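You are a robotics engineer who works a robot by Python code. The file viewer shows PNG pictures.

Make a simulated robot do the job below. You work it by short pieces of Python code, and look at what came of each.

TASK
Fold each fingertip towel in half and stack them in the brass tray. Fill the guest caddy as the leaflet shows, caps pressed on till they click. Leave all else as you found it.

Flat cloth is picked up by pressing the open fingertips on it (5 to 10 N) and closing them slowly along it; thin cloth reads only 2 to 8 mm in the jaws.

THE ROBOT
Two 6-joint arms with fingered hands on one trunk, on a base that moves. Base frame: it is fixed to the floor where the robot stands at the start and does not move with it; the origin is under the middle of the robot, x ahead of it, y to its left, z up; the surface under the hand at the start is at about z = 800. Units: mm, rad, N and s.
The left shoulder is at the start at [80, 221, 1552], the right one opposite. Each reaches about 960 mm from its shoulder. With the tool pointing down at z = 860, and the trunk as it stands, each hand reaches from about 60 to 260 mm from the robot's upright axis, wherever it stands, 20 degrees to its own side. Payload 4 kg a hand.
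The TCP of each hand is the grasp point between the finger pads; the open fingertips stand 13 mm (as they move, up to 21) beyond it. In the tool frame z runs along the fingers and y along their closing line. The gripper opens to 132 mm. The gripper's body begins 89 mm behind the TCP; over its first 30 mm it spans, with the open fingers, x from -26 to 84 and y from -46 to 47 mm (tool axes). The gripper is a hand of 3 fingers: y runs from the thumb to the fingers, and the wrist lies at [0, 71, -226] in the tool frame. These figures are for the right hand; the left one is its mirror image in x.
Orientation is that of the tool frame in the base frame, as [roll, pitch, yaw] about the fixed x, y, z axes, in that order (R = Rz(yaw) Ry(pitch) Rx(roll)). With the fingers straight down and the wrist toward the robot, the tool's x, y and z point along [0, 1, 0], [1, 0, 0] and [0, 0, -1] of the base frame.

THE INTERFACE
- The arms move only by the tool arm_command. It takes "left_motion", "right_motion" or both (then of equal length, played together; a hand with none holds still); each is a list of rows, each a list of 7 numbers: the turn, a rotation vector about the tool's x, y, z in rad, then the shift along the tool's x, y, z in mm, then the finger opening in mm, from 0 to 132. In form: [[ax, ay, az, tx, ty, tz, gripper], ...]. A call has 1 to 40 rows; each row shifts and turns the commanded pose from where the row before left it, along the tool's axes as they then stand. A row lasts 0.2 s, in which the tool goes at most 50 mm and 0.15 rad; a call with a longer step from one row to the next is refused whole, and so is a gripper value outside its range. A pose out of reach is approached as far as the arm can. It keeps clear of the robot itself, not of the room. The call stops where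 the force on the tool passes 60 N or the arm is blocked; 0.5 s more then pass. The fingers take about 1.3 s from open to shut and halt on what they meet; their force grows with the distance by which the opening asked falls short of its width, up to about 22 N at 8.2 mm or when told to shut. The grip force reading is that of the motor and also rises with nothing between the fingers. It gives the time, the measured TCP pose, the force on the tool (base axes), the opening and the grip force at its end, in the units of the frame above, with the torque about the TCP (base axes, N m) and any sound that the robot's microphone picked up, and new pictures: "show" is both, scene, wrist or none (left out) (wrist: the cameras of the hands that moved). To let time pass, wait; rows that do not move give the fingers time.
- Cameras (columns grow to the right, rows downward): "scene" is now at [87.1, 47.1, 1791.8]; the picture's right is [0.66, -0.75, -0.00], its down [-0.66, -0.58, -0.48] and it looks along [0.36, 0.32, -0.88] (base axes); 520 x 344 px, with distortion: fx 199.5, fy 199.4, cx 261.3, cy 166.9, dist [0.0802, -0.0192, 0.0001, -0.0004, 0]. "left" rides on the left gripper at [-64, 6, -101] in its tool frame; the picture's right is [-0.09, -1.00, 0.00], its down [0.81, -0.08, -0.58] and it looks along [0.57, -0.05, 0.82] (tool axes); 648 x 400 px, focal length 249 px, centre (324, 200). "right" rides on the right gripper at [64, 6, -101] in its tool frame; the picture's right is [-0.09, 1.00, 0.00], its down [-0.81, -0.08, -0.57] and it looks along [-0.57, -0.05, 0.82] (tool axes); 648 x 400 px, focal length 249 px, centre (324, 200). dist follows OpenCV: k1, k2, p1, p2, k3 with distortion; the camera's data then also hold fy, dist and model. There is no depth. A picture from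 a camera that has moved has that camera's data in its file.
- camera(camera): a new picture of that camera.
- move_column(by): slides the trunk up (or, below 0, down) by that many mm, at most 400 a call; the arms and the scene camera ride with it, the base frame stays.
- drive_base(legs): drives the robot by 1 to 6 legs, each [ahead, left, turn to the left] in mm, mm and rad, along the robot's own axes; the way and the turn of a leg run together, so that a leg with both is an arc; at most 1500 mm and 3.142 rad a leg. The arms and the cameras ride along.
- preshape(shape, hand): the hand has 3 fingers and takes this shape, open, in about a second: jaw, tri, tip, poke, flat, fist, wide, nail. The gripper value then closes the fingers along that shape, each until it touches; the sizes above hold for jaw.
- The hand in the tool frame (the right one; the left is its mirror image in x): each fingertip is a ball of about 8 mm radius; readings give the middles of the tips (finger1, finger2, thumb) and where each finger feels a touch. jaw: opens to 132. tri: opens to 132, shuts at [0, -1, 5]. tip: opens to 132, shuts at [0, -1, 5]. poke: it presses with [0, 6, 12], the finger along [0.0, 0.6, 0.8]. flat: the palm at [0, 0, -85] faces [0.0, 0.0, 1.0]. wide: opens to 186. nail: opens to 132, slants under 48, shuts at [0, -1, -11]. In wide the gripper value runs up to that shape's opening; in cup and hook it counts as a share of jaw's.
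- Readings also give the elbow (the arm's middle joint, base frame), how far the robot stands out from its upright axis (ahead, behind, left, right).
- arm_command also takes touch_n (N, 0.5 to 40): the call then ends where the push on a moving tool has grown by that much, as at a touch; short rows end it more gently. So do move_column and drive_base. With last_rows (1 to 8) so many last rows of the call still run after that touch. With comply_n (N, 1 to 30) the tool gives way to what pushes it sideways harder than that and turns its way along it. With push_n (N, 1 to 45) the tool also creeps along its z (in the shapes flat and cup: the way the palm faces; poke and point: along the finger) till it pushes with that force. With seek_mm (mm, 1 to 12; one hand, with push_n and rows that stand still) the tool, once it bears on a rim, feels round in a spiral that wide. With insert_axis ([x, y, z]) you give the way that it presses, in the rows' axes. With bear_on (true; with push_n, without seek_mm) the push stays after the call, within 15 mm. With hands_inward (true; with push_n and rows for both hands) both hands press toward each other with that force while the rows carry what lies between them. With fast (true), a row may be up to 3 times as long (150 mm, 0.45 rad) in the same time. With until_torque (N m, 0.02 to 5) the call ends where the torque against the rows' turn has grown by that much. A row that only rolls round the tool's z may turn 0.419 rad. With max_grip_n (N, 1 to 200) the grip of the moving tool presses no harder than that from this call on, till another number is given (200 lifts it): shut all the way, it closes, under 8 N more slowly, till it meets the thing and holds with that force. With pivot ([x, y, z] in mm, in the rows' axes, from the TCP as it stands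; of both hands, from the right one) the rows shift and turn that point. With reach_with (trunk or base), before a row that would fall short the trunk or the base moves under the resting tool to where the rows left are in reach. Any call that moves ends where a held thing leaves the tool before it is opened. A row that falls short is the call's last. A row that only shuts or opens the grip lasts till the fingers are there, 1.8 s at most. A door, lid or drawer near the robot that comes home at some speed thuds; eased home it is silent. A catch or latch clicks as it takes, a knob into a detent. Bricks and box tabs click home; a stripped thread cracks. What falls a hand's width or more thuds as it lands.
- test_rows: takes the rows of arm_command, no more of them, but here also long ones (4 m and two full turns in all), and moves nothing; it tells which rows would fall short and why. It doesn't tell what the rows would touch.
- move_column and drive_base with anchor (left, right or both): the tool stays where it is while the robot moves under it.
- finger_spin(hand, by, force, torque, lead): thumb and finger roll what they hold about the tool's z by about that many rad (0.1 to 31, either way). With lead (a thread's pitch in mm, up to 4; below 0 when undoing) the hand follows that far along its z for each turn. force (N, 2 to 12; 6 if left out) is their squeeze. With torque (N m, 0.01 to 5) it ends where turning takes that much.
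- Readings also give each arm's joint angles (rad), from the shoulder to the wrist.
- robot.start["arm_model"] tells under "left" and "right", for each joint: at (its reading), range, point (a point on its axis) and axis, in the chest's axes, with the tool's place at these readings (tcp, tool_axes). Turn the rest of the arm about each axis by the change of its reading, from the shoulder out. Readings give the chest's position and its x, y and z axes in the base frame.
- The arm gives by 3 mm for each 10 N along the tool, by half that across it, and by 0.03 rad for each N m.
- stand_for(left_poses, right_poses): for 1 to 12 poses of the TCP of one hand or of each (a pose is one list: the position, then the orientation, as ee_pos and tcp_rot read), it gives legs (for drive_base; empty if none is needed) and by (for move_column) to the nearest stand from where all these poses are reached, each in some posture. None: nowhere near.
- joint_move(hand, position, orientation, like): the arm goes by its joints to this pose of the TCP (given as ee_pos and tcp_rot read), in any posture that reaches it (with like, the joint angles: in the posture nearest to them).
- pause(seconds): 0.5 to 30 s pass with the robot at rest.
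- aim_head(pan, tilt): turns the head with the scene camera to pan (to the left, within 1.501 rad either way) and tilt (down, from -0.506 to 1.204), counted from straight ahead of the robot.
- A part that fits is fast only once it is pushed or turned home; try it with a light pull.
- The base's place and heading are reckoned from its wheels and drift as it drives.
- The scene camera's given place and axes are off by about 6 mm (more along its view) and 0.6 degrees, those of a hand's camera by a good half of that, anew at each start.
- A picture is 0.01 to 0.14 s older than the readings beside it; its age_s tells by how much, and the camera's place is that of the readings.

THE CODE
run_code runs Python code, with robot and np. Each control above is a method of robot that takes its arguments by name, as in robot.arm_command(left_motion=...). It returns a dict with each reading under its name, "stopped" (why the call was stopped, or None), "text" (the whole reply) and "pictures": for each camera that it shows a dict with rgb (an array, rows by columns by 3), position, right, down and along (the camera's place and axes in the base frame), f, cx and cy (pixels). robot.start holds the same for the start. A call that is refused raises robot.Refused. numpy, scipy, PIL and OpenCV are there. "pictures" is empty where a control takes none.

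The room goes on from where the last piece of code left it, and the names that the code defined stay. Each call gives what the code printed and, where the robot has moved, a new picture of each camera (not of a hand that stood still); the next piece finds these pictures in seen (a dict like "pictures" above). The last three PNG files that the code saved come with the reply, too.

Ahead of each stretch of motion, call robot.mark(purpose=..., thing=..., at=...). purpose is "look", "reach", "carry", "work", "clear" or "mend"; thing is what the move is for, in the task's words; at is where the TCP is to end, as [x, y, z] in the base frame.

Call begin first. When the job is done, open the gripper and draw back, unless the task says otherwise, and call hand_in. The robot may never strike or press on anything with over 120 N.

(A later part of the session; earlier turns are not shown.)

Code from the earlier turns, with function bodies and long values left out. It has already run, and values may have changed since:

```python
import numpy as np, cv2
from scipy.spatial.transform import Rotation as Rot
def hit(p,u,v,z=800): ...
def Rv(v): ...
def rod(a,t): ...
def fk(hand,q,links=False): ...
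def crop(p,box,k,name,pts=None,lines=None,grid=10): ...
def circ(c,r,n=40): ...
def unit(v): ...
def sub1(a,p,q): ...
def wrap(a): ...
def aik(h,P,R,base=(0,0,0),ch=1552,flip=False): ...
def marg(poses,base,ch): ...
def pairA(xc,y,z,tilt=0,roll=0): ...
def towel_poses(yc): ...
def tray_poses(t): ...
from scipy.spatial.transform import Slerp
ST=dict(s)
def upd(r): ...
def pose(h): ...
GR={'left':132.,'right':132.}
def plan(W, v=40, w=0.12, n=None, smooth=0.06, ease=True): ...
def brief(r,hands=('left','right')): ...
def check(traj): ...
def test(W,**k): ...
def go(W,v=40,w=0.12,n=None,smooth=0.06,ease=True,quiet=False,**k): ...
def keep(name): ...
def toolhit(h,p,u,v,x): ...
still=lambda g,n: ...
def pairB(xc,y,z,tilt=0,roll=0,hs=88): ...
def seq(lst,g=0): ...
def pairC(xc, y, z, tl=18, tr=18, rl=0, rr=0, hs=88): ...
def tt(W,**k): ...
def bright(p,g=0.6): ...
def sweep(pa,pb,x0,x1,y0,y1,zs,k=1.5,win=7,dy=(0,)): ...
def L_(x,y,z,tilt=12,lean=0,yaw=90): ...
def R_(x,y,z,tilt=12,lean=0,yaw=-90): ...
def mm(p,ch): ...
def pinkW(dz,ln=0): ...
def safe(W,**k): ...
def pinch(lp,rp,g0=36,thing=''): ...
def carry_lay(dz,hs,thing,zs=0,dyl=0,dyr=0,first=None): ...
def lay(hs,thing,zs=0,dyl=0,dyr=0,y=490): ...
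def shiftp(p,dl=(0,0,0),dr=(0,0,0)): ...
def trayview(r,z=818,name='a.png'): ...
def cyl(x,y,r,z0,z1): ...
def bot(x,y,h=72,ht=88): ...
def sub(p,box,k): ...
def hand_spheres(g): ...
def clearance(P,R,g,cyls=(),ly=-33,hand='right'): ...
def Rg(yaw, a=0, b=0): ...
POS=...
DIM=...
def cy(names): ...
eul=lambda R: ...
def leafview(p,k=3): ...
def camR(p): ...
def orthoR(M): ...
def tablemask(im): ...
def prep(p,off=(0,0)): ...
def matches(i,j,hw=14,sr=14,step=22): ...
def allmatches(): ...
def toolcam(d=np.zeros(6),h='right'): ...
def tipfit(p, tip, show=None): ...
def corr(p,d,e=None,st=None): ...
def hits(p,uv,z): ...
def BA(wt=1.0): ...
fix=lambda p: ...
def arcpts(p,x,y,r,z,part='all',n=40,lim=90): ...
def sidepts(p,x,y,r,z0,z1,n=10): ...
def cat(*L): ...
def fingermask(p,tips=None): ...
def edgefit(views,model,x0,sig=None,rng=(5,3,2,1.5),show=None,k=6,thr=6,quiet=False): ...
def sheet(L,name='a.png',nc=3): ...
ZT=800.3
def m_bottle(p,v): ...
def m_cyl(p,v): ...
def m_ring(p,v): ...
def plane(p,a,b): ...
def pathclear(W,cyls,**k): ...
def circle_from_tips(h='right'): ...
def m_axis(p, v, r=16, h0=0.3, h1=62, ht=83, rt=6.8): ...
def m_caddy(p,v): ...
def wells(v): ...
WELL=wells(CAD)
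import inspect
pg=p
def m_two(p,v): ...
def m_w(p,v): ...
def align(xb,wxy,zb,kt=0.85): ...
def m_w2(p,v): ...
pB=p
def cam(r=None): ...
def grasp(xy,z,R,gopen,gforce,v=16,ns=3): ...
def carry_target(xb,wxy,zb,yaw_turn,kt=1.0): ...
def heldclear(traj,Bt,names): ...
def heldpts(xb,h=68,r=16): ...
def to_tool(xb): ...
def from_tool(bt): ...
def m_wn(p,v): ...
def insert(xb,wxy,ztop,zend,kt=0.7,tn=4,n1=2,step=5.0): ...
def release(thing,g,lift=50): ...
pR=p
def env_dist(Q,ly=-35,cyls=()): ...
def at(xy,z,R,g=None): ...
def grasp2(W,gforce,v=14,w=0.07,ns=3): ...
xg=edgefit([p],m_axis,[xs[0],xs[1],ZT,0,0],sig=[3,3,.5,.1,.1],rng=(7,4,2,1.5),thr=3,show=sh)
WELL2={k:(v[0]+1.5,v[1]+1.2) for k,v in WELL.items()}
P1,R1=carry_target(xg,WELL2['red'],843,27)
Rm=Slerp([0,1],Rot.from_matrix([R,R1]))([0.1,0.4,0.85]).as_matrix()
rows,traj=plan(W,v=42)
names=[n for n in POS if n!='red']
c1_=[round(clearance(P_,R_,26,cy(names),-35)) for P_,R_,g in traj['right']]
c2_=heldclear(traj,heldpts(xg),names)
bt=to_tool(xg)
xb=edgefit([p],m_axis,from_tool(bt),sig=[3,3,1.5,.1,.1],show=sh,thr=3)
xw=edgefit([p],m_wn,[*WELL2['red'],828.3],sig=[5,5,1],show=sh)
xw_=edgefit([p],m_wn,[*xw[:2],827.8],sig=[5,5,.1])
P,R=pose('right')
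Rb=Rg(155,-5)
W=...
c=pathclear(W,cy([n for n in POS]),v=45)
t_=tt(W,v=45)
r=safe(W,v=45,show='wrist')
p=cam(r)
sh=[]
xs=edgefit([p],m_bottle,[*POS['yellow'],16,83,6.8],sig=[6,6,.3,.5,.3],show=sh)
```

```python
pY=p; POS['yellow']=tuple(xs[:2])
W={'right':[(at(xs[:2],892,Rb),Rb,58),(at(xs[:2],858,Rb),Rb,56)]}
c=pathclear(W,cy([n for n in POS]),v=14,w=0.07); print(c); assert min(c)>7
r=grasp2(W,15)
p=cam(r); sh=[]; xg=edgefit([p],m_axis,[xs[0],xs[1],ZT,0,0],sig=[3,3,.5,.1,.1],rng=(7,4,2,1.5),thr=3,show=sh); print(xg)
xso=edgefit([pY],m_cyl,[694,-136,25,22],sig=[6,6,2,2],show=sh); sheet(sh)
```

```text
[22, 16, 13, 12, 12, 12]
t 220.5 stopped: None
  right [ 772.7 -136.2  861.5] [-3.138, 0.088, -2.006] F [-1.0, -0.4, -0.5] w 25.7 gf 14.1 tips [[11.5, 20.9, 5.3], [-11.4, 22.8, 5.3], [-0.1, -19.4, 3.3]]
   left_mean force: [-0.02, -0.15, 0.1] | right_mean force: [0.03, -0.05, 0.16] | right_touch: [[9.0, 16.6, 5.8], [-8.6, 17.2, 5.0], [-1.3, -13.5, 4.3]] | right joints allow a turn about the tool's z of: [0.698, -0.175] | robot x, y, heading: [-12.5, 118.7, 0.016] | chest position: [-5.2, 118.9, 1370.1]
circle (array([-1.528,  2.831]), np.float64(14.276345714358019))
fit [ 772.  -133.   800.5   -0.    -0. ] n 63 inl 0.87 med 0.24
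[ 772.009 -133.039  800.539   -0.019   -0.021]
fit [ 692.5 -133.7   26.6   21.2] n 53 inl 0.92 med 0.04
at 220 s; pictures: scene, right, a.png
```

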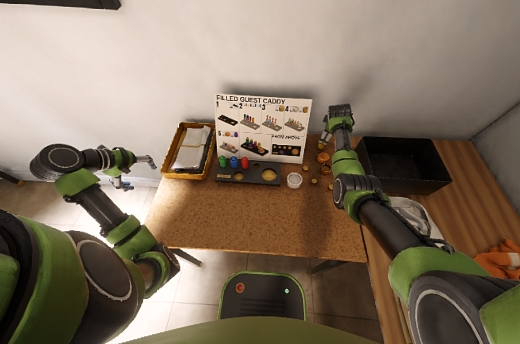

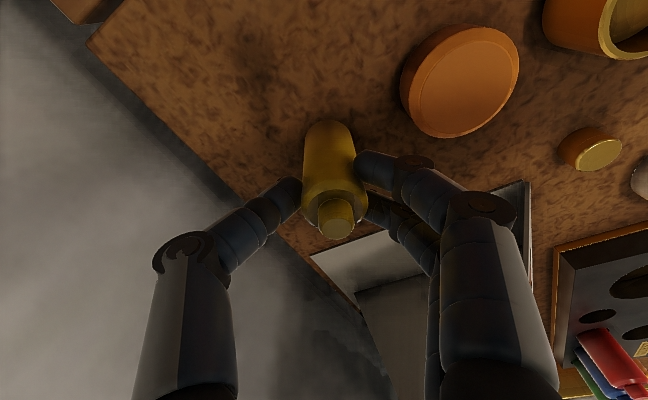

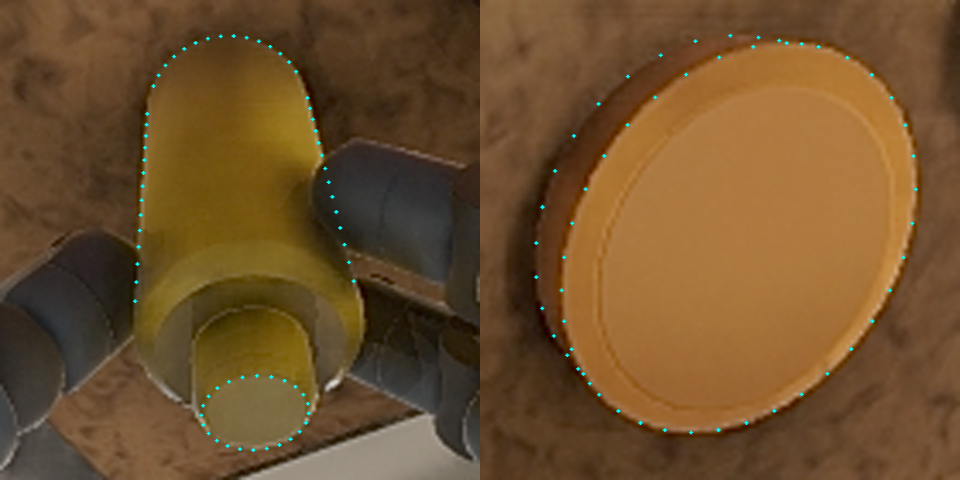

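```python
POS['soap']=tuple(xso[:2]); DIM['soap']=(27,826)
WELL2={k:(v[0]+2.0,v[1]+1.6) for k,v in WELL.items()}
P,R=pose('right'); P1,R1=carry_target(xg,WELL2['yellow'],850,17)
Rm=Slerp([0,1],Rot.from_matrix([R,R1]))([0.1,0.4,0.85]).as_matrix()
W={'right':[(P+[-3,0,42],R,0),(np.array([725,-120,928]),Rm[0],0),(np.array([640,-55,935]),Rm[1],0),(np.array([610,100,932]),Rm[2],0),(P1+[0,-12,12],R1,0),(P1,R1,0)]}
rows,traj=plan(W,v=42); names=[n for n in POS if n!='yellow']
c1_=[round(clearance(P_,R_,26,cy(names),-35)) for P_,R_,g in traj['right']]; c2_=heldclear(traj,heldpts(xg),names); print(c1_,c2_)
assert min(c1_+c2_)>12
bt=to_tool(xg)
robot.mark(purpose='carry',thing='yellow bottle',at=[610.,190.,868.])
r=safe(W,v=42,show='wrist')
p=cam(r); sh=[]; print(from_tool(bt))
xb=edgefit([p],m_axis,from_tool(bt),sig=[3,3,1.5,.1,.1],show=sh,thr=3); print(xb)
def m_wy(p,v):
    P1,T1=arcpts(p,v[0],v[1],17.1,v[2],'near',40,80)
    P2,T2=arcpts(p,v[0]+WELL['dish'][0]-WELL['yellow'][0],v[1]+WELL['dish'][1]-WELL['yellow'][1],35.2,v[2],'all',40)
    return np.vstack([P1,P2]),np.vstack([T1,T2])
xw=edgefit([p],m_wy,[*WELL2['yellow'],828.0],sig=[5,5,.5],show=sh); print(xw)
xw_=edgefit([p],lambda p,v:arcpts(p,v[0],v[1],17.1,v[2],'near',40,80),xw,sig=[5,5,.2],show=sh); print(xw_)
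sheet(sh)
```

```text
[41, 57, 59, 50, 51, 51, 57, 64, 70, 73, 61, 33, 24] [35, 32, 29, 35, 31, 35, 45, 49, 58, 61, 56, 28, 20]
t 223.8 stopped: None
  right [610.4 187.5 911.6] [3.115, 0.095, -1.712] F [-0.3, 0.4, -1.2] w 25.8 gf 15.4 tips [[11.7, 20.4, 4.2], [-11.4, 22.8, 5.3], [-0.1, -19.4, 3.3]]
   right_touch: [[8.9, 15.8, 5.4], [-9.0, 16.4, 5.1], [-0.6, -12.7, 4.0]] | right joints allow a turn about the tool's z of: [1.396, -0.524] | robot x, y, heading: [-12.5, 118.7, 0.016] | chest position: [-6.3, 119.1, 1371.1]
[607.062 190.998 850.745  -0.001   0.003]
fit [607.  190.7 851.9   0.    0. ] n 65 inl 0.88 med 0.26
[606.962 190.738 851.88    0.004   0.003]
fit [608.4 190.3 827.7] n 42 inl 0.79 med 0.26
[608.436 190.259 827.668]
fit [608.5 190.1 827.7] n 20 inl 0.9 med 0.24
[608.508 190.127 827.657]
at 224 s; pictures: scene, right, a.png
```

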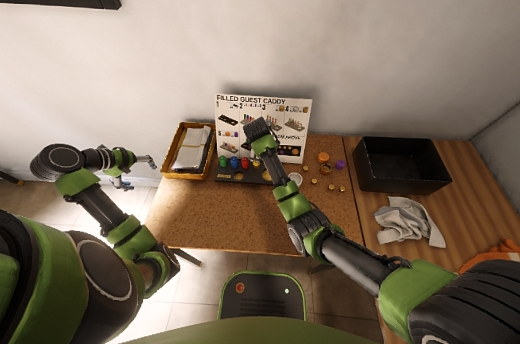

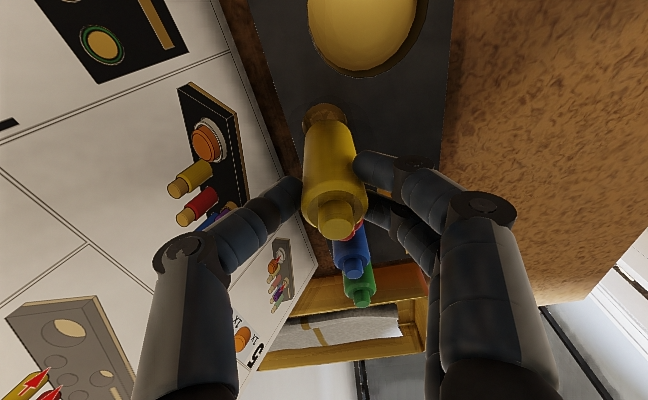

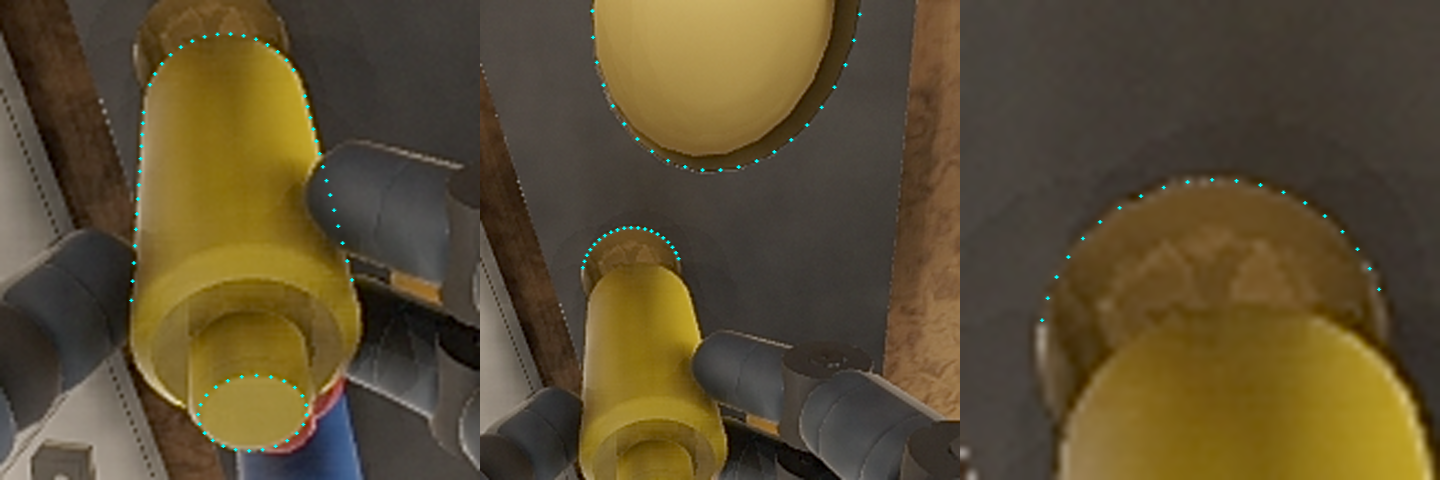

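```python
r=insert(xb,xw[:2],836,804,n1=3)
```

```text
t 226.6 stopped: stopped in row 10 (right hand): the force on the tool changed by as much as was asked; the commanded pose now lies on the row's line, as far along as the tool got
  right [612.8 188.1 868.8] [3.114, 0.096, -1.713] F [-0.1, -0.6, 2.0] w 25.4 gf 14.9 tips [[11.5, 20.2, 3.6], [-12.1, 21.1, 5.0], [-0.3, -18.8, 4.1]]
   right_touch: [[8.9, 14.6, 4.2], [-9.0, 16.4, 3.8], [-1.8, -12.0, 3.7]] | right joints allow a turn about the tool's z of: [2.094, -0.524] | robot x, y, heading: [-12.5, 118.7, 0.016] | chest position: [-6.2, 119.3, 1371.1] | stopped in row 10 (right hand): the force on the tool changed by as much as was asked; the commanded pose now lies on the row's line, as far along as the tool got
foot now at z 809.0799456835706
at 227 s; pictures: scene, right
```

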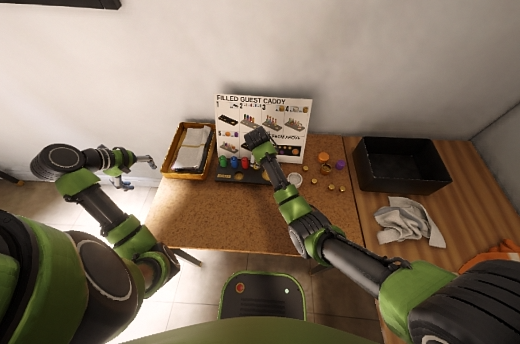

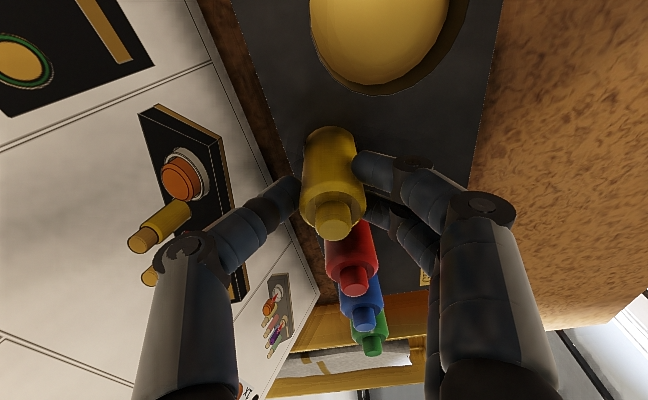

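```python
POS['yellow']=(610.,190.); DIM['yellow']=(16,892); POS['c3']=(529,-155); POS['c4']=(525,-203); DIM['dish']=(34.5,832); DIM['cup']=(22.5,837); DIM['candle']=(18,840)
for c in ['c1','c2','c3','c4']: DIM[c]=(12,819)
GC=np.array([0,2.6,4.4])
for c in ['c1','c2','c3','c4']:
    print(c,[(yaw,round(clearance(at(POS[c],811.5,Rg(yaw),GC),Rg(yaw),44,cy([n for n in POS if n!=c]),-35))) for yaw in range(110,171,10)])
base=(-12.5,118.7,0.016)
for nm,z in [('c1',812),('c2',812),('c3',812),('c4',812),('green',885),('green',925),('yellow',885),('yellow',925)]:
    print(nm,z,[(yaw,round(aik('right',at(POS[nm],z,Rg(yaw),GC),Rg(yaw),base,1370)[1],2)) for yaw in range(110,181,10)])
print(ST['right_joint angles'], aik('right',*pose('right'),base,1371))
```

```text
c1 [(110, 11), (120, 10), (130, 10), (140, 12), (150, 10), (160, 9), (170, 10)]
c2 [(110, 10), (120, 10), (130, 13), (140, 13), (150, 14), (160, 18), (170, 23)]
c3 [(110, 1), (120, 7), (130, 13), (140, 20), (150, 25), (160, 29), (170, 24)]
c4 [(110, -5), (120, -3), (130, 2), (140, 7), (150, 12), (160, 3), (170, -6)]
c1 812 [(110, np.float64(0.45)), (120, np.float64(0.55)), (130, np.float64(0.64)), (140, np.float64(0.73)), (150, np.float64(0.62)), (160, np.float64(0.42)), (170, np.float64(0.21)), (180, np.float64(-0.01))]
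c2 812 [(110, np.float64(0.4)), (120, np.float64(0.5)), (130, np.float64(0.6)), (140, np.float64(0.68)), (150, np.float64(0.53)), (160, np.float64(0.34)), (170, np.float64(0.13)), (180, np.float64(-0.09))]
c3 812 [(110, np.float64(0.47)), (120, np.float64(0.57)), (130, np.float64(0.61)), (140, np.float64(0.55)), (150, np.float64(0.36)), (160, np.float64(0.15)), (170, np.float64(-0.07)), (180, np.float64(0.01))]
c4 812 [(110, np.float64(0.53)), (120, np.float64(0.63)), (130, np.float64(0.6)), (140, np.float64(0.44)), (150, np.float64(0.23)), (160, np.float64(0.02)), (170, np.float64(-0.08)), (180, np.float64(0.14))]
green 885 [(110, np.float64(-0.53)), (120, np.float64(-0.42)), (130, np.float64(-0.31)), (140, np.float64(-0.2)), (150, np.float64(-0.09)), (160, np.float64(0.19)), (170, np.float64(0.35)), (180, np.float64(0.44))]
green 925 [(110, np.float64(-0.4)), (120, np.float64(-0.3)), (130, np.float64(-0.19)), (140, np.float64(-0.07)), (150, np.float64(0.24)), (160, np.float64(0.39)), (170, np.float64(0.5)), (180, np.float64(0.58))]
yellow 885 [(110, np.float64(0.2)), (120, np.float64(0.28)), (130, np.float64(0.37)), (140, np.float64(0.46)), (150, np.float64(0.54)), (160, np.float64(0.63)), (170, np.float64(0.61)), (180, np.float64(0.43))]
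yellow 925 [(110, np.float64(0.11)), (120, np.float64(0.2)), (130, np.float64(0.29)), (140, np.float64(0.37)), (150, np.float64(0.46)), (160, np.float64(0.54)), (170, np.float64(0.56)), (180, np.float64(0.39))]
[-0.517, 0.469, 0.0, 1.339, -0.356, -1.227, -2.414] (array([-0.512,  0.479,  0.   ,  1.311, -0.356, -1.216, -2.413]), np.float64(0.5887822871535251))
at 227 s; pictures: none, as the robot has not moved
```

```python
P,R=pose('right'); Rc=Rg(148,0)
GR['right']=46
W={'right':[(P+[0,-2,52],R,47),(np.array([612,110,925]),Rg(166,-3),47),(np.array([616,-20,885]),Rg(153,0),46),(at(POS['c1'],848,Rc,GC),Rc,46)]}
c=pathclear(W,cy([n for n in POS]),v=42); t_=tt(W,v=42); print(c, t_); GR['right']=0
assert min(c[3:])>14 and t_==['every row is in reach']
release('yellow bottle',46)
robot.mark(purpose='reach',thing='first brass cap',at=[624.,-46.,816.])
r=safe(W,v=42,show='wrist')
p=cam(r); sh=[]
def m_cap(p,v):
    x,y,r,h,rt=v
    return cat(arcpts(p,x,y,r,ZT+0.3,'near',24,70),sidepts(p,x,y,r,ZT+2,ZT+h-3,4),arcpts(p,x,y,rt,ZT+h,'all',36))
xs=edgefit([p],m_cap,[*POS['c1'],12,18.5,11.5],sig=[6,6,1,1.5,1],show=sh); sheet(sh)
```

```text
[6, 9, 22, 40, 57, 51, 45, 35, 24, 24] ['every row is in reach']
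released; F [0.7, -0.3, 0.4] w 45.7 []
t 230.2 stopped: None
  right [627.9 -48.9 852.3] [3.14, 0.0, -2.128] F [-0.2, -0.1, -0.5] w 46.2 gf 0.1 tips [[12.2, 31.5, 4.9], [-12.0, 30.9, 4.6], [-0.3, -32.2, 4.0]]
   right joints allow a turn about the tool's z of: [1.396, -0.524] | robot x, y, heading: [-12.5, 118.7, 0.016] | chest position: [-6.5, 118.7, 1369.8]
fit [622.3 -44.8  12.1  18.8  11.6] n 55 inl 0.84 med 0.3
at 230 s; pictures: scene, right, a.png
```

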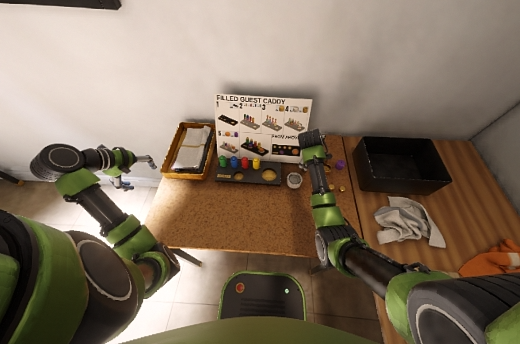

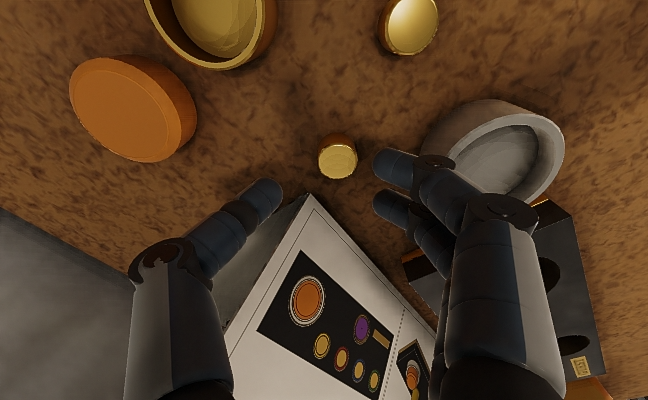

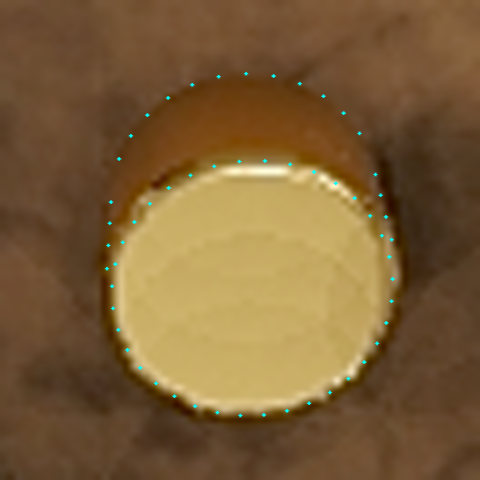

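```python
pC1=p; POS['c1']=tuple(xs[:2]); print('leaflet corner',hit(p,310,194,803))
W={'right':[(at(xs[:2],830,Rc,GC),Rc,43),(at(xs[:2],811.8,Rc,GC),Rc,40)]}
c=pathclear(W,cy([n for n in POS if n!='c1']),v=12,w=0.07); print(c); assert min(c)>7
r=grasp2(W,22,v=12)
def m_capf(p,v,r=12.1,h=18.8,rt=11.6):
    Rb=Rv([v[3],v[4],0]); q=dict(p); q['position']=Rb.T@(p['position']-v[:3])
    P,T=cat(arcpts(q,0,0,r,0.3,'near',24,55),arcpts(q,0,0,rt,h,'all',40))
    return P@Rb.T+v[:3],T@Rb.T
p=cam(r); sh=[]; P,R=pose('right'); cc=circle_from_tips()[0]; c0=P+R@[cc[0],cc[1],4.4]
xg=edgefit([p],m_capf,[c0[0],c0[1],ZT,0,0],sig=[3,3,1,.05,.05],rng=(6,4,2,1.5),thr=3,show=sh); print(xg,c0); sheet(sh)
```

```text
leaflet corner [657.219 -28.561 803.   ]
[24, 21, 16, 13, 11, 10]
t 233.5 stopped: None
  right [626.  -46.2 816.6] [-3.141, 0.0, -2.128] F [0.5, 0.0, -0.1] w 17.6 gf 15.9 tips [[12.5, 15.6, 5.1], [-11.5, 16.5, 4.5], [-0.1, -17.2, 3.1]]
   left_mean force: [-0.07, 0.11, -0.1] | right_mean force: [0.12, 0.04, 0.31] | right_touch: [[7.9, 11.3, 4.3], [-7.6, 11.9, 3.3], [-0.1, -11.1, 3.6]] | right joints allow a turn about the tool's z of: [1.571, -0.524] | robot x, y, heading: [-12.5, 118.7, 0.016] | chest position: [-6.6, 118.7, 1369.8]
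circle (array([-0.042,  1.598]), np.float64(10.797914392497908))
fit [625.1 -43.4 799.4  -0.    0. ] n 49 inl 0.94 med 0.24
[625.093 -43.417 799.415  -0.005   0.008] [624.668 -45.321 812.199]
at 234 s; pictures: scene, right, a.png
```

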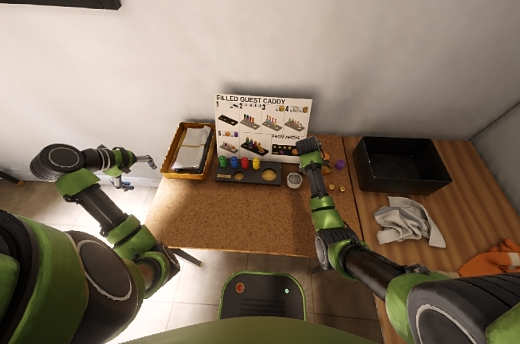

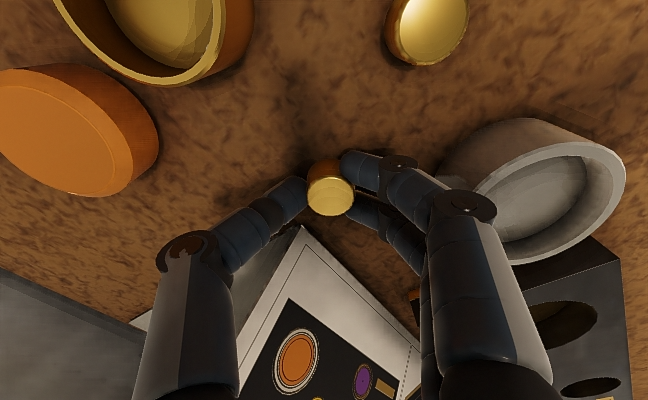

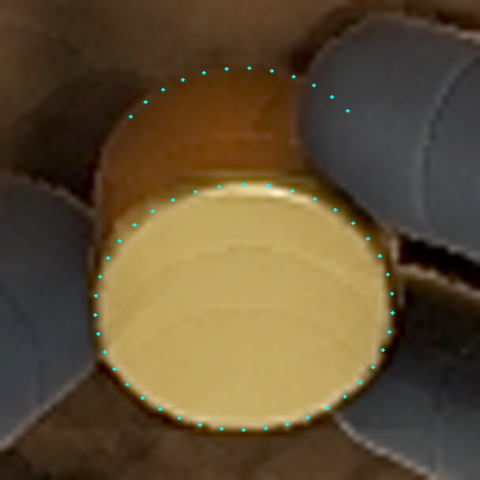

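```python
P,R=pose('right'); xg[3:]=0; bt=to_tool(xg)
POS['green']=(610.5,345.)
P1,R1=carry_target(xg,POS['green'],913,24)
Rm=Slerp([0,1],Rot.from_matrix([R,R1]))([0.1,0.45,0.9]).as_matrix()
W={'right':[(P+[-2,0,40],R,0),(np.array([612,10,905]),Rm[0],0),(np.array([608,140,940]),Rm[1],0),(np.array([610,300,940]),Rm[2],0),(P1,R1,0)]}
rows,traj=plan(W,v=42); names=[n for n in POS if n!='c1']
c1_=[round(clearance(P_,R_,18,cy(names),-30)) for P_,R_,g in traj['right']]; c2_=heldclear(traj,heldpts(xg,h=12,r=12),names); print(c1_,c2_)
assert min(c1_+c2_)>12
robot.mark(purpose='carry',thing='brass cap for the green bottle',at=[611.,345.,894.])
r=safe(W,v=42,show='wrist')
p=cam(r); sh=[]; print(from_tool(bt))
xb=edgefit([p],m_capf,from_tool(bt),sig=[3,3,1,.05,.05],show=sh,thr=3); print(xb)
def m_seat(p,v):
    # seated bottle: top centre x,y,z + lean
    Rb=Rv([v[3],v[4],0]); q=dict(p); q['position']=Rb.T@(p['position']-v[:3])
    P,T=cat(sidepts(q,0,0,16,-58,-21,12),arcpts(q,0,0,6.8,0,'near',16,80),arcpts(q,0,0,16,-19,'near',20,70))
    return P@Rb.T+v[:3],T@Rb.T
xn=edgefit([p],m_seat,[*POS['green'],891.3,0,0],sig=[4,4,1,.03,.03],show=sh,thr=3); print(xn)
sheet(sh); crop(bright(p),(270,100,390,240),7,'b.png')
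```

```text
[23, 31, 42, 61, 72, 59, 38, 35, 35, 36, 33, 28, 26] [21, 36, 40, 55, 74, 66, 36, 25, 25, 25, 23, 17, 15]
t 236.9 stopped: None
  right [608.8 344.5 928.9] [-3.132, -0.001, -1.71] F [-0.2, -0.2, 0.0] w 17.3 gf 15.7 tips [[11.6, 13.4, 4.8], [-11.7, 15.4, 4.0], [-0.1, -17.2, 3.1]]
   right_touch: [[8.6, 9.8, 4.4], [-7.3, 10.7, 3.4], [0.4, -11.3, 3.0]] | right joints allow a turn about the tool's z of: [0.524, -0.698] | robot x, y, heading: [-12.5, 118.7, 0.016] | chest position: [-6.9, 120.8, 1371.1]
[606.992 346.637 911.694  -0.002  -0.009]
fit [607.1 345.9 914.    0.1   0. ] n 48 inl 0.77 med 0.26
[607.079 345.883 914.      0.065   0.007]
fit [609.6 343.8 891.4  -0.    0. ] n 40 inl 0.93 med 0.23
[609.609 343.804 891.373  -0.017   0.001]
at 237 s; pictures: scene, right, a.png, b.png
```

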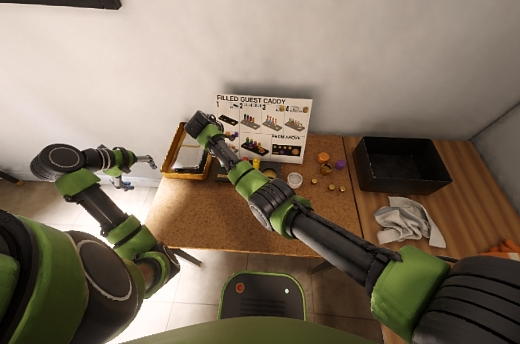

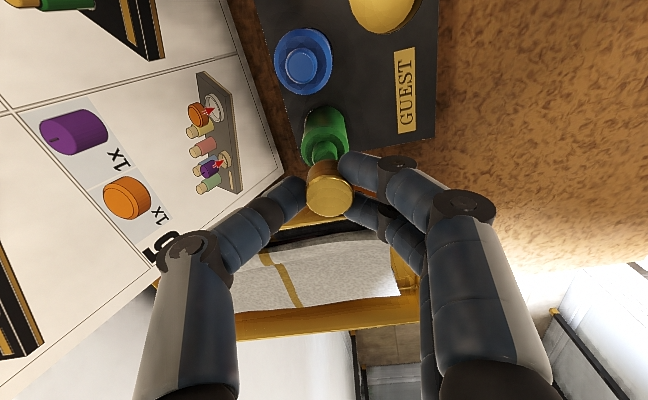

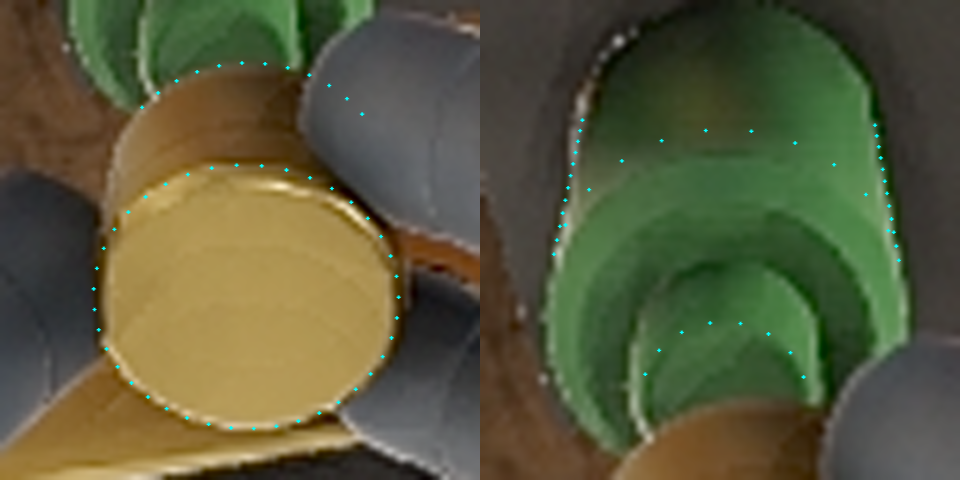

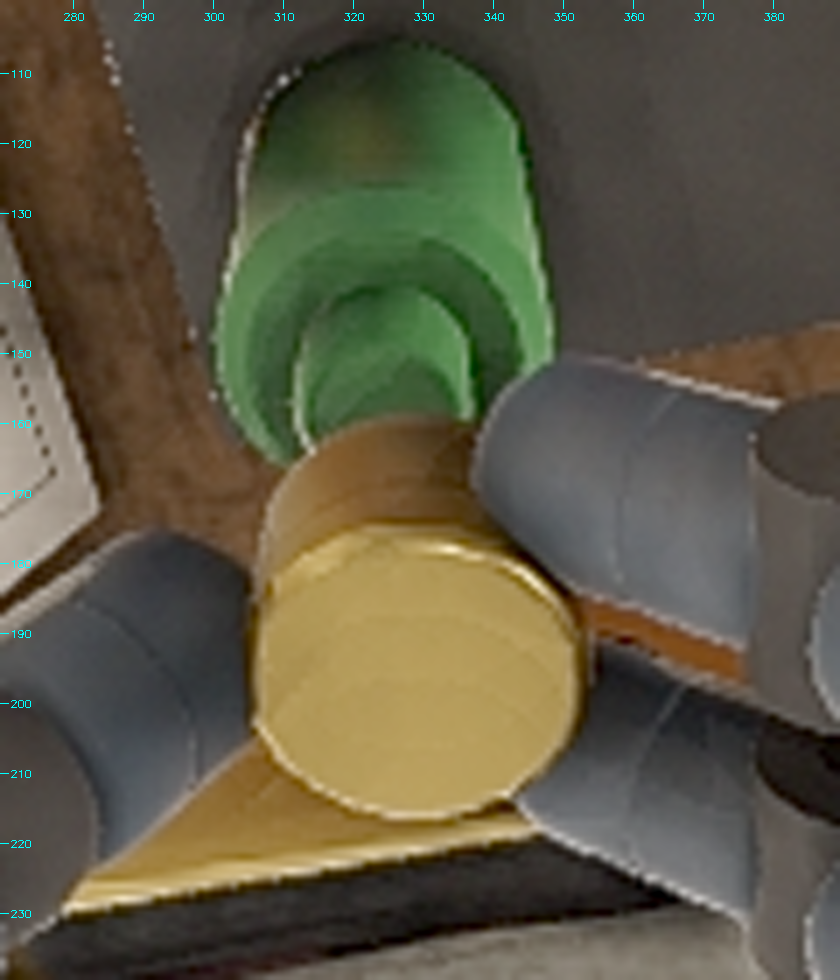

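```python
pcap1=p
def m_prof(p,v):
    x,y,z,tx,ty,z1,r2,z2,r3,z3,rt,ht=v
    Rb=Rv([tx,ty,0]); q=dict(p); q['position']=Rb.T@(p['position']-v[:3])
    P,T=cat(arcpts(q,0,0,15.7,0.3,'near',24,70),sidepts(q,0,0,16,4,58,10),arcpts(q,0,0,16,z1,'near',24,80),arcpts(q,0,0,r2,z2,'near',24,80),arcpts(q,0,0,r3,z2,'near',16,70),sidepts(q,0,0,r3,z2+2,z3-1,5),arcpts(q,0,0,rt,ht,'all',24))
    return P@Rb.T+v[:3],T@Rb.T
sh=[]
for q,x0 in [(pg,[606.7,345.8,871,.044,.01]),(pB,[713.6,-69.5,ZT,0,0]),(pY,[770.3,-133,ZT,0,0]),(pR,[711.9,-207.3,ZT,0,0])]:
    v=edgefit([q],m_prof,x0+[66,13.3,69.5,8.2,80,6.8,83],sig=[2,2,.5,.02,.02,3,2,3,1,.1,.5,1],rng=(4,3,2,1.5),thr=2,show=sh,quiet=True); print(v)
sheet(sh,nc=2)
```

```text
[606.551 344.939 873.636   0.049   0.011  67.684  12.862  70.45    7.737  80.      6.559  81.443]
[713.845 -69.51  800.566   0.     -0.005  67.841  13.061  71.927   7.991  80.      6.578  83.027]
[ 770.521 -132.934  800.451   -0.001   -0.004   68.101   12.928   71.       7.968   80.       7.04    82.859]
[ 712.08  -207.218  800.41    -0.001   -0.004   68.515   12.823   71.269    7.777   80.       6.597   82.785]
at 237 s; pictures: a.png
```

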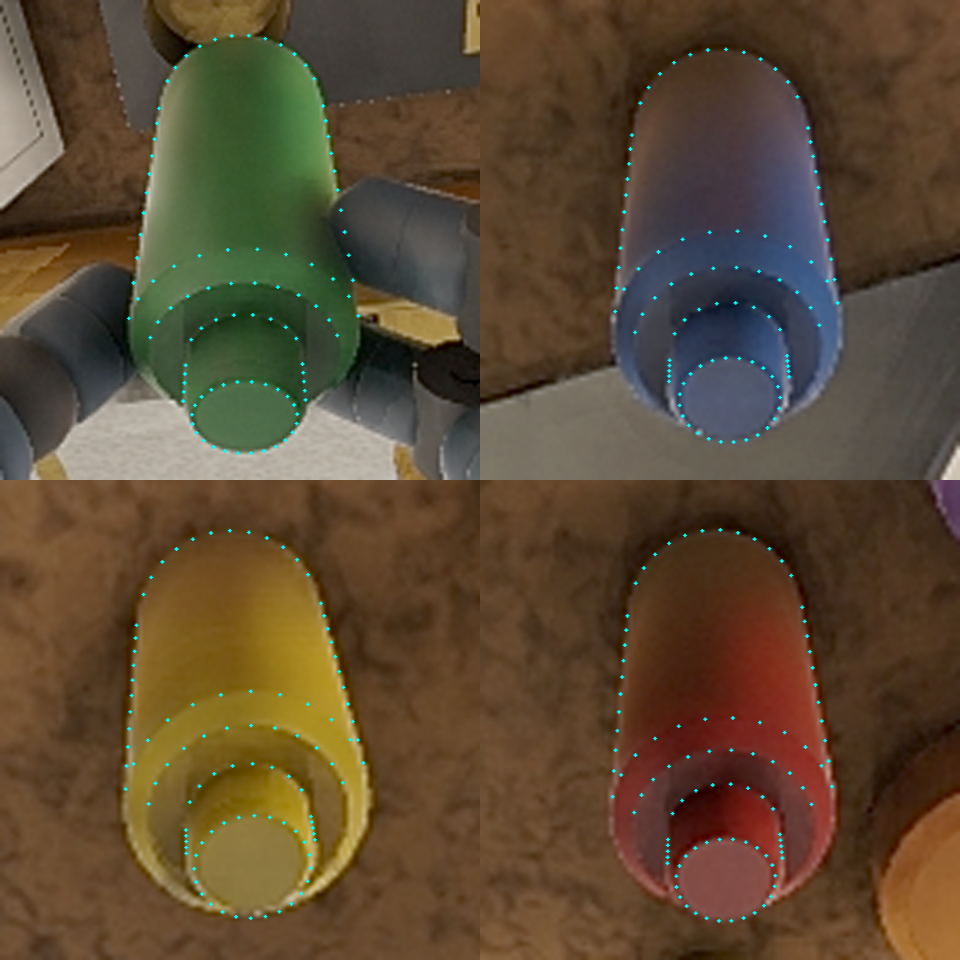

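```python
CO=np.array([68.3,5.2,-103.2])
def m_seat(p,v):
    Rb=Rv([v[3],v[4],0]); q=dict(p); q['position']=Rb.T@(p['position']-v[:3])
    P,T=cat(sidepts(q,0,0,16,-56,-17,12),arcpts(q,0,0,16,-15,'near',24,80),arcpts(q,0,0,12.95,-12,'near',28,100),arcpts(q,0,0,7.9,-12,'near',18,80),arcpts(q,0,0,6.7,0,'near',12,60))
    return P@Rb.T+v[:3],T@Rb.T
def m_capf(p,v,r=12.1,h=18.6,rt=11.4):
    Rb=Rv([v[3],v[4],0]); q=dict(p); q['position']=Rb.T@(p['position']-v[:3])
    P1,T1=arcpts(q,0,0,r,0.2,'near',30,80); P2,T2=arcpts(q,0,0,rt,h,'all',48)
    u=(P2[:,:2]@unit(q['position'][:2])); k=u<-0.2*rt
    P3,T3=sidepts(q,0,0,r,8,h-2,5)
    P=np.vstack([P1,P2[k],P3]); T=np.vstack([T1,T2[k],T3])
    return P@Rb.T+v[:3],T@Rb.T
p=cam(); sh=[]; P,R=pose('right')
xn=edgefit([p],m_seat,[610,346,891.3,0,0],sig=[4,4,.7,.02,.02],show=sh,thr=2,rng=(4,3,2,1.5)); print(xn)
T_=np.array(ST['right_touch']) if 'right_touch' in ST else None; print(T_)
cc=circle_from_tips()[0]; c0=P+R@[0,1.3,16.3]; print(cc,c0)
sheet(sh)
```

```text
fit [609.4 343.1 891.6  -0.    0. ] n 64 inl 0.86 med 0.28
[609.426 343.09  891.598  -0.037   0.   ]
[[  8.6   9.8   4.4]
 [ -7.3  10.7   3.4]
 [  0.4 -11.3   3. ]]
[-1.22   0.765] [607.665 344.643 912.588]
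at 237 s; pictures: a.png
```

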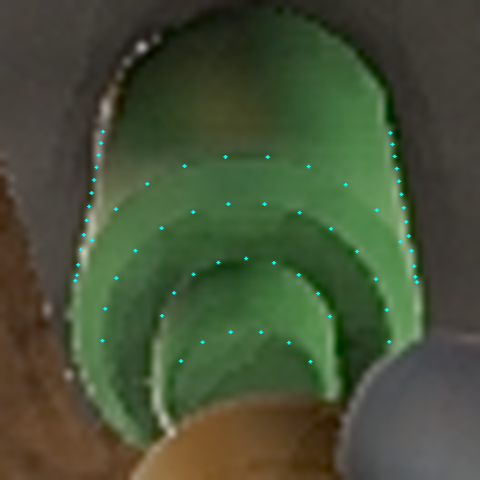

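```python
sh=[]
xn=edgefit([p],m_seat,[609.4,343.5,891.3,0,0],sig=[4,4,.5,.002,.002],show=sh,thr=2,rng=(3,2,1.5)); print(xn)
xb=edgefit([p],m_capf,[*c0,0,0],sig=[3,3,.5,.02,.02],show=sh,thr=3,rng=(4,3,2,1.5)); print(xb,c0)
xbl=edgefit([p],m_seat,[609.4,292,891.3,0,0],sig=[4,4,.5,.002,.002],show=sh,thr=2,rng=(5,3,2,1.5)); print(xbl)
sheet(sh)
```

```text
fit [609.4 342.4 892.5  -0.   -0. ] n 63 inl 0.89 med 0.26
[609.435 342.428 892.513  -0.     -0.   ]
Traceback (most recent call last):
  File "code123", line 3, in <module>
    xb=edgefit([p],m_capf,[*c0,0,0],sig=[3,3,.5,.02,.02],show=sh,thr=3,rng=(4,3,2,1.5)); print(xb,c0)
  File "code84", line 36, in edgefit
    s_=least_squares(f,x,loss='cauchy',f_scale=1.0); x=s_.x
  File "code84", line 34, in f
    for p,(e,nv,ok) in zip(views,obs): res.append((((proj(p,model(p,y)[0])-e)*nv).sum(1))[ok]/0.5)
                                                     ~~~~~~~~~~~~~~~~~~~~~^~
ValueError: operands could not be broadcast together with shapes (45,2) (46,2)
at 237 s; pictures: none, as the robot has not moved
```

```python
def m_capf(p,v,r=12.1,h=18.6,rt=11.6):
    Rb=Rv([v[3],v[4],0]); q=dict(p); q['position']=Rb.T@(p['position']-v[:3])
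    P,T=cat(arcpts(q,0,0,r,0.2,'near',30,60),arcpts(q,0,0,rt,h,'far',40,80),sidepts(q,0,0,r,8,h-2,5))
    return P@Rb.T+v[:3],T@Rb.T
sh=[]
xn=edgefit([p],m_seat,[609.4,343.5,891.3,0,0],sig=[4,4,.5,.002,.002],show=sh,thr=2,rng=(3,2,1.5)); print(xn)
xb=edgefit([p],m_capf,[*c0,0,0],sig=[3,3,.5,.02,.02],show=sh,thr=3,rng=(4,3,2,1.5)); print(xb,c0)
xbl=edgefit([p],m_seat,[609.4,292,891.3,0,0],sig=[4,4,.5,.002,.002],show=sh,thr=2,rng=(5,3,2,1.5)); print(xbl)
sheet(sh)
```

```text
fit [609.4 342.4 892.5  -0.   -0. ] n 63 inl 0.89 med 0.26
[609.435 342.428 892.513  -0.     -0.   ]
fit [607.4 344.9 912.5  -0.   -0. ] n 41 inl 0.66 med 0.28
[607.393 344.939 912.539  -0.01   -0.008] [607.665 344.643 912.588]
fit [609.9 290.7 891.4   0.    0. ] n 63 inl 0.92 med 0.24
[609.873 290.713 891.415   0.      0.   ]
at 237 s; pictures: a.png
```

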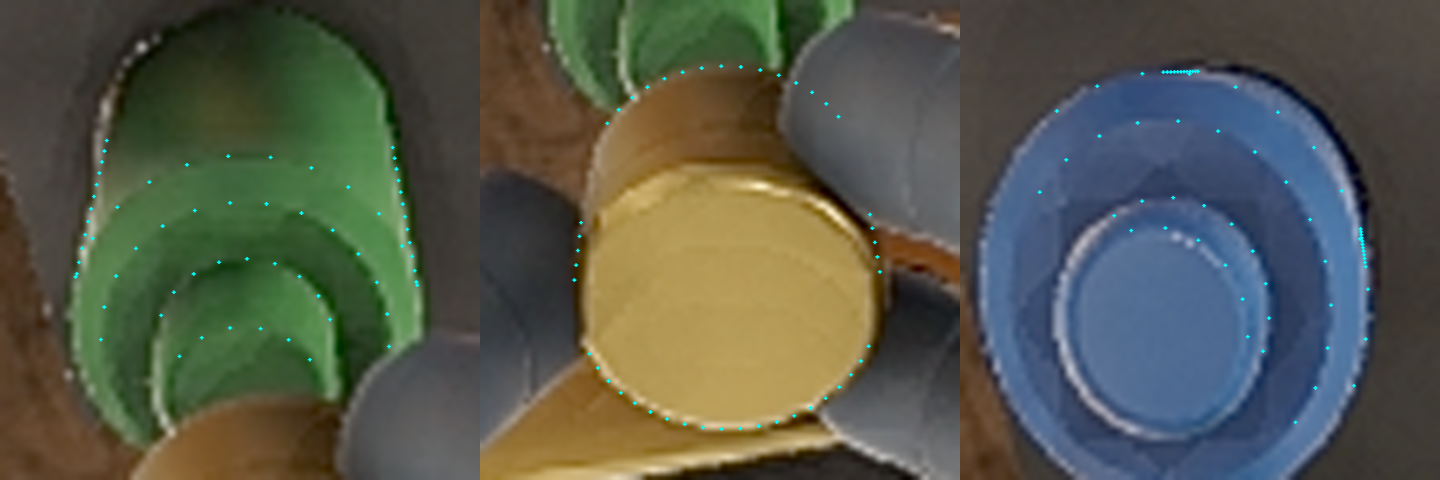

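```python
xb[3:]=0
robot.mark(purpose='work',thing='brass cap on the green bottle',at=[611.,342.,895.])
r=insert(xb,[609.4,342.7],897,876,tn=5,n1=3,step=3.5)
```

```text
t 239.0 stopped: stopped in row 8 (right hand): the force on the tool changed by as much as was asked; the commanded pose now lies on the row's line, as far along as the tool got
  right [614.2 341.  905.1] [-3.137, -0.002, -1.71] F [-0.4, -0.7, 0.7] w 18.1 gf 21.1 tips [[11.6, 13.4, 4.8], [-12.1, 14.8, 4.6], [-0.1, -17.2, 3.1]]
   right_touch: [[7.7, 10.2, 4.4], [-7.6, 11.3, 3.9], [0.8, -10.8, 3.2]] | right joints allow a turn about the tool's z of: [0.349, -0.698] | robot x, y, heading: [-12.5, 118.7, 0.016] | chest position: [-6.6, 120.9, 1371.1] | stopped in row 8 (right hand): the force on the tool changed by as much as was asked; the commanded pose now lies on the row's line, as far along as the tool got
foot now at z 888.7391811522112
at 239 s; pictures: scene, right
```

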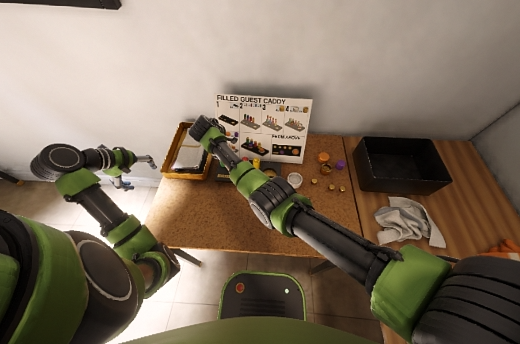

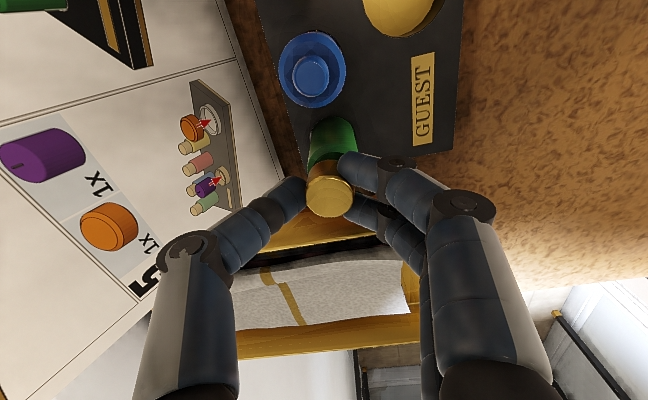

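```python
p=cam(r); P,R=pose('right'); sh=[]
c0=P+R@[0,1.3,16.3]
xb=edgefit([p],m_capf,[*c0,0,0],sig=[3,3,.5,.02,.02],show=sh,thr=3,rng=(4,3,2,1.5)); print(xb,c0)
xbl=edgefit([p],m_seat,[611,291,891.3,0,0],sig=[4,4,1.5,.002,.002],show=sh,thr=2,rng=(6,4,3,2,1.5)); print(xbl)
def m_body(p,v):
    Rb=Rv([v[3],v[4],0]); q=dict(p); q['position']=Rb.T@(p['position']-v[:3])
    P,T=cat(sidepts(q,0,0,16,-58,-25,14),arcpts(q,0,0,16,-15,'near',24,60))
    return P@Rb.T+v[:3],T@Rb.T
xn=edgefit([p],m_body,[611,343,xbl[2],0,0],sig=[4,4,.5,.02,.02],show=sh,thr=2,rng=(6,4,3,2,1.5)); print(xn)
sheet(sh); crop(bright(p),(270,100,390,240),7,'b.png'); print(ST['right_joint angles'], fk('right',ST['right_joint angles']) if 0 else '')
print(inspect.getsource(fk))
```

```text
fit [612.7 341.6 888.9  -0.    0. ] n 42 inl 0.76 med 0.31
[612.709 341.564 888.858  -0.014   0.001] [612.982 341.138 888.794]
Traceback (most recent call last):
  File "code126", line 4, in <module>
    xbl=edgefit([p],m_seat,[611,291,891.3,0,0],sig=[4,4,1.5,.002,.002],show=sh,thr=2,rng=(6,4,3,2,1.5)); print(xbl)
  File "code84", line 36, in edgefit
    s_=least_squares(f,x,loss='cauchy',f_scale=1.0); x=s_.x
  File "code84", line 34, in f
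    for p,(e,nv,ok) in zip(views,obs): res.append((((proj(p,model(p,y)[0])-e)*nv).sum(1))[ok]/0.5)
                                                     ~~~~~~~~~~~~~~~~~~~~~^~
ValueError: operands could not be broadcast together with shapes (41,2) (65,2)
at 239 s; pictures: none, as the robot has not moved
```

```python
def m_top(p,v):
    return cat(arcpts(p,v[0],v[1],12.95,v[2]-12,'near',40,140),arcpts(p,v[0],v[1],16,v[2]-15,'far',30,120),arcpts(p,v[0],v[1],7.9,v[2]-3,'far',20,90))
xbl=edgefit([p],m_top,[611,291,891.3],sig=[4,4,1.5],show=sh,thr=2,rng=(6,4,3,2,1.5)); print(xbl)
def m_body(p,v):
    Rb=Rv([v[3],v[4],0]); q=dict(p); q['position']=Rb.T@(p['position']-v[:3])
    P,T=cat(sidepts(q,0,0,16,-58,-25,14),arcpts(q,0,0,16,-15,'near',24,60))
    return P@Rb.T+v[:3],T@Rb.T
xn=edgefit([p],m_body,[611,343,xbl[2],0,0],sig=[4,4,.5,.02,.02],show=sh,thr=2,rng=(6,4,3,2,1.5)); print(xn)
sheet(sh); crop(bright(p),(270,100,390,240),7,'b.png')
```

```text
fit [609.6 289.7 892.6] n 45 inl 0.96 med 0.23
[609.589 289.734 892.55 ]
fit [609.5 342.1 892.6  -0.    0. ] n 39 inl 0.9 med 0.25
[609.513 342.121 892.593  -0.014   0.   ]
at 239 s; pictures: a.png, b.png
```

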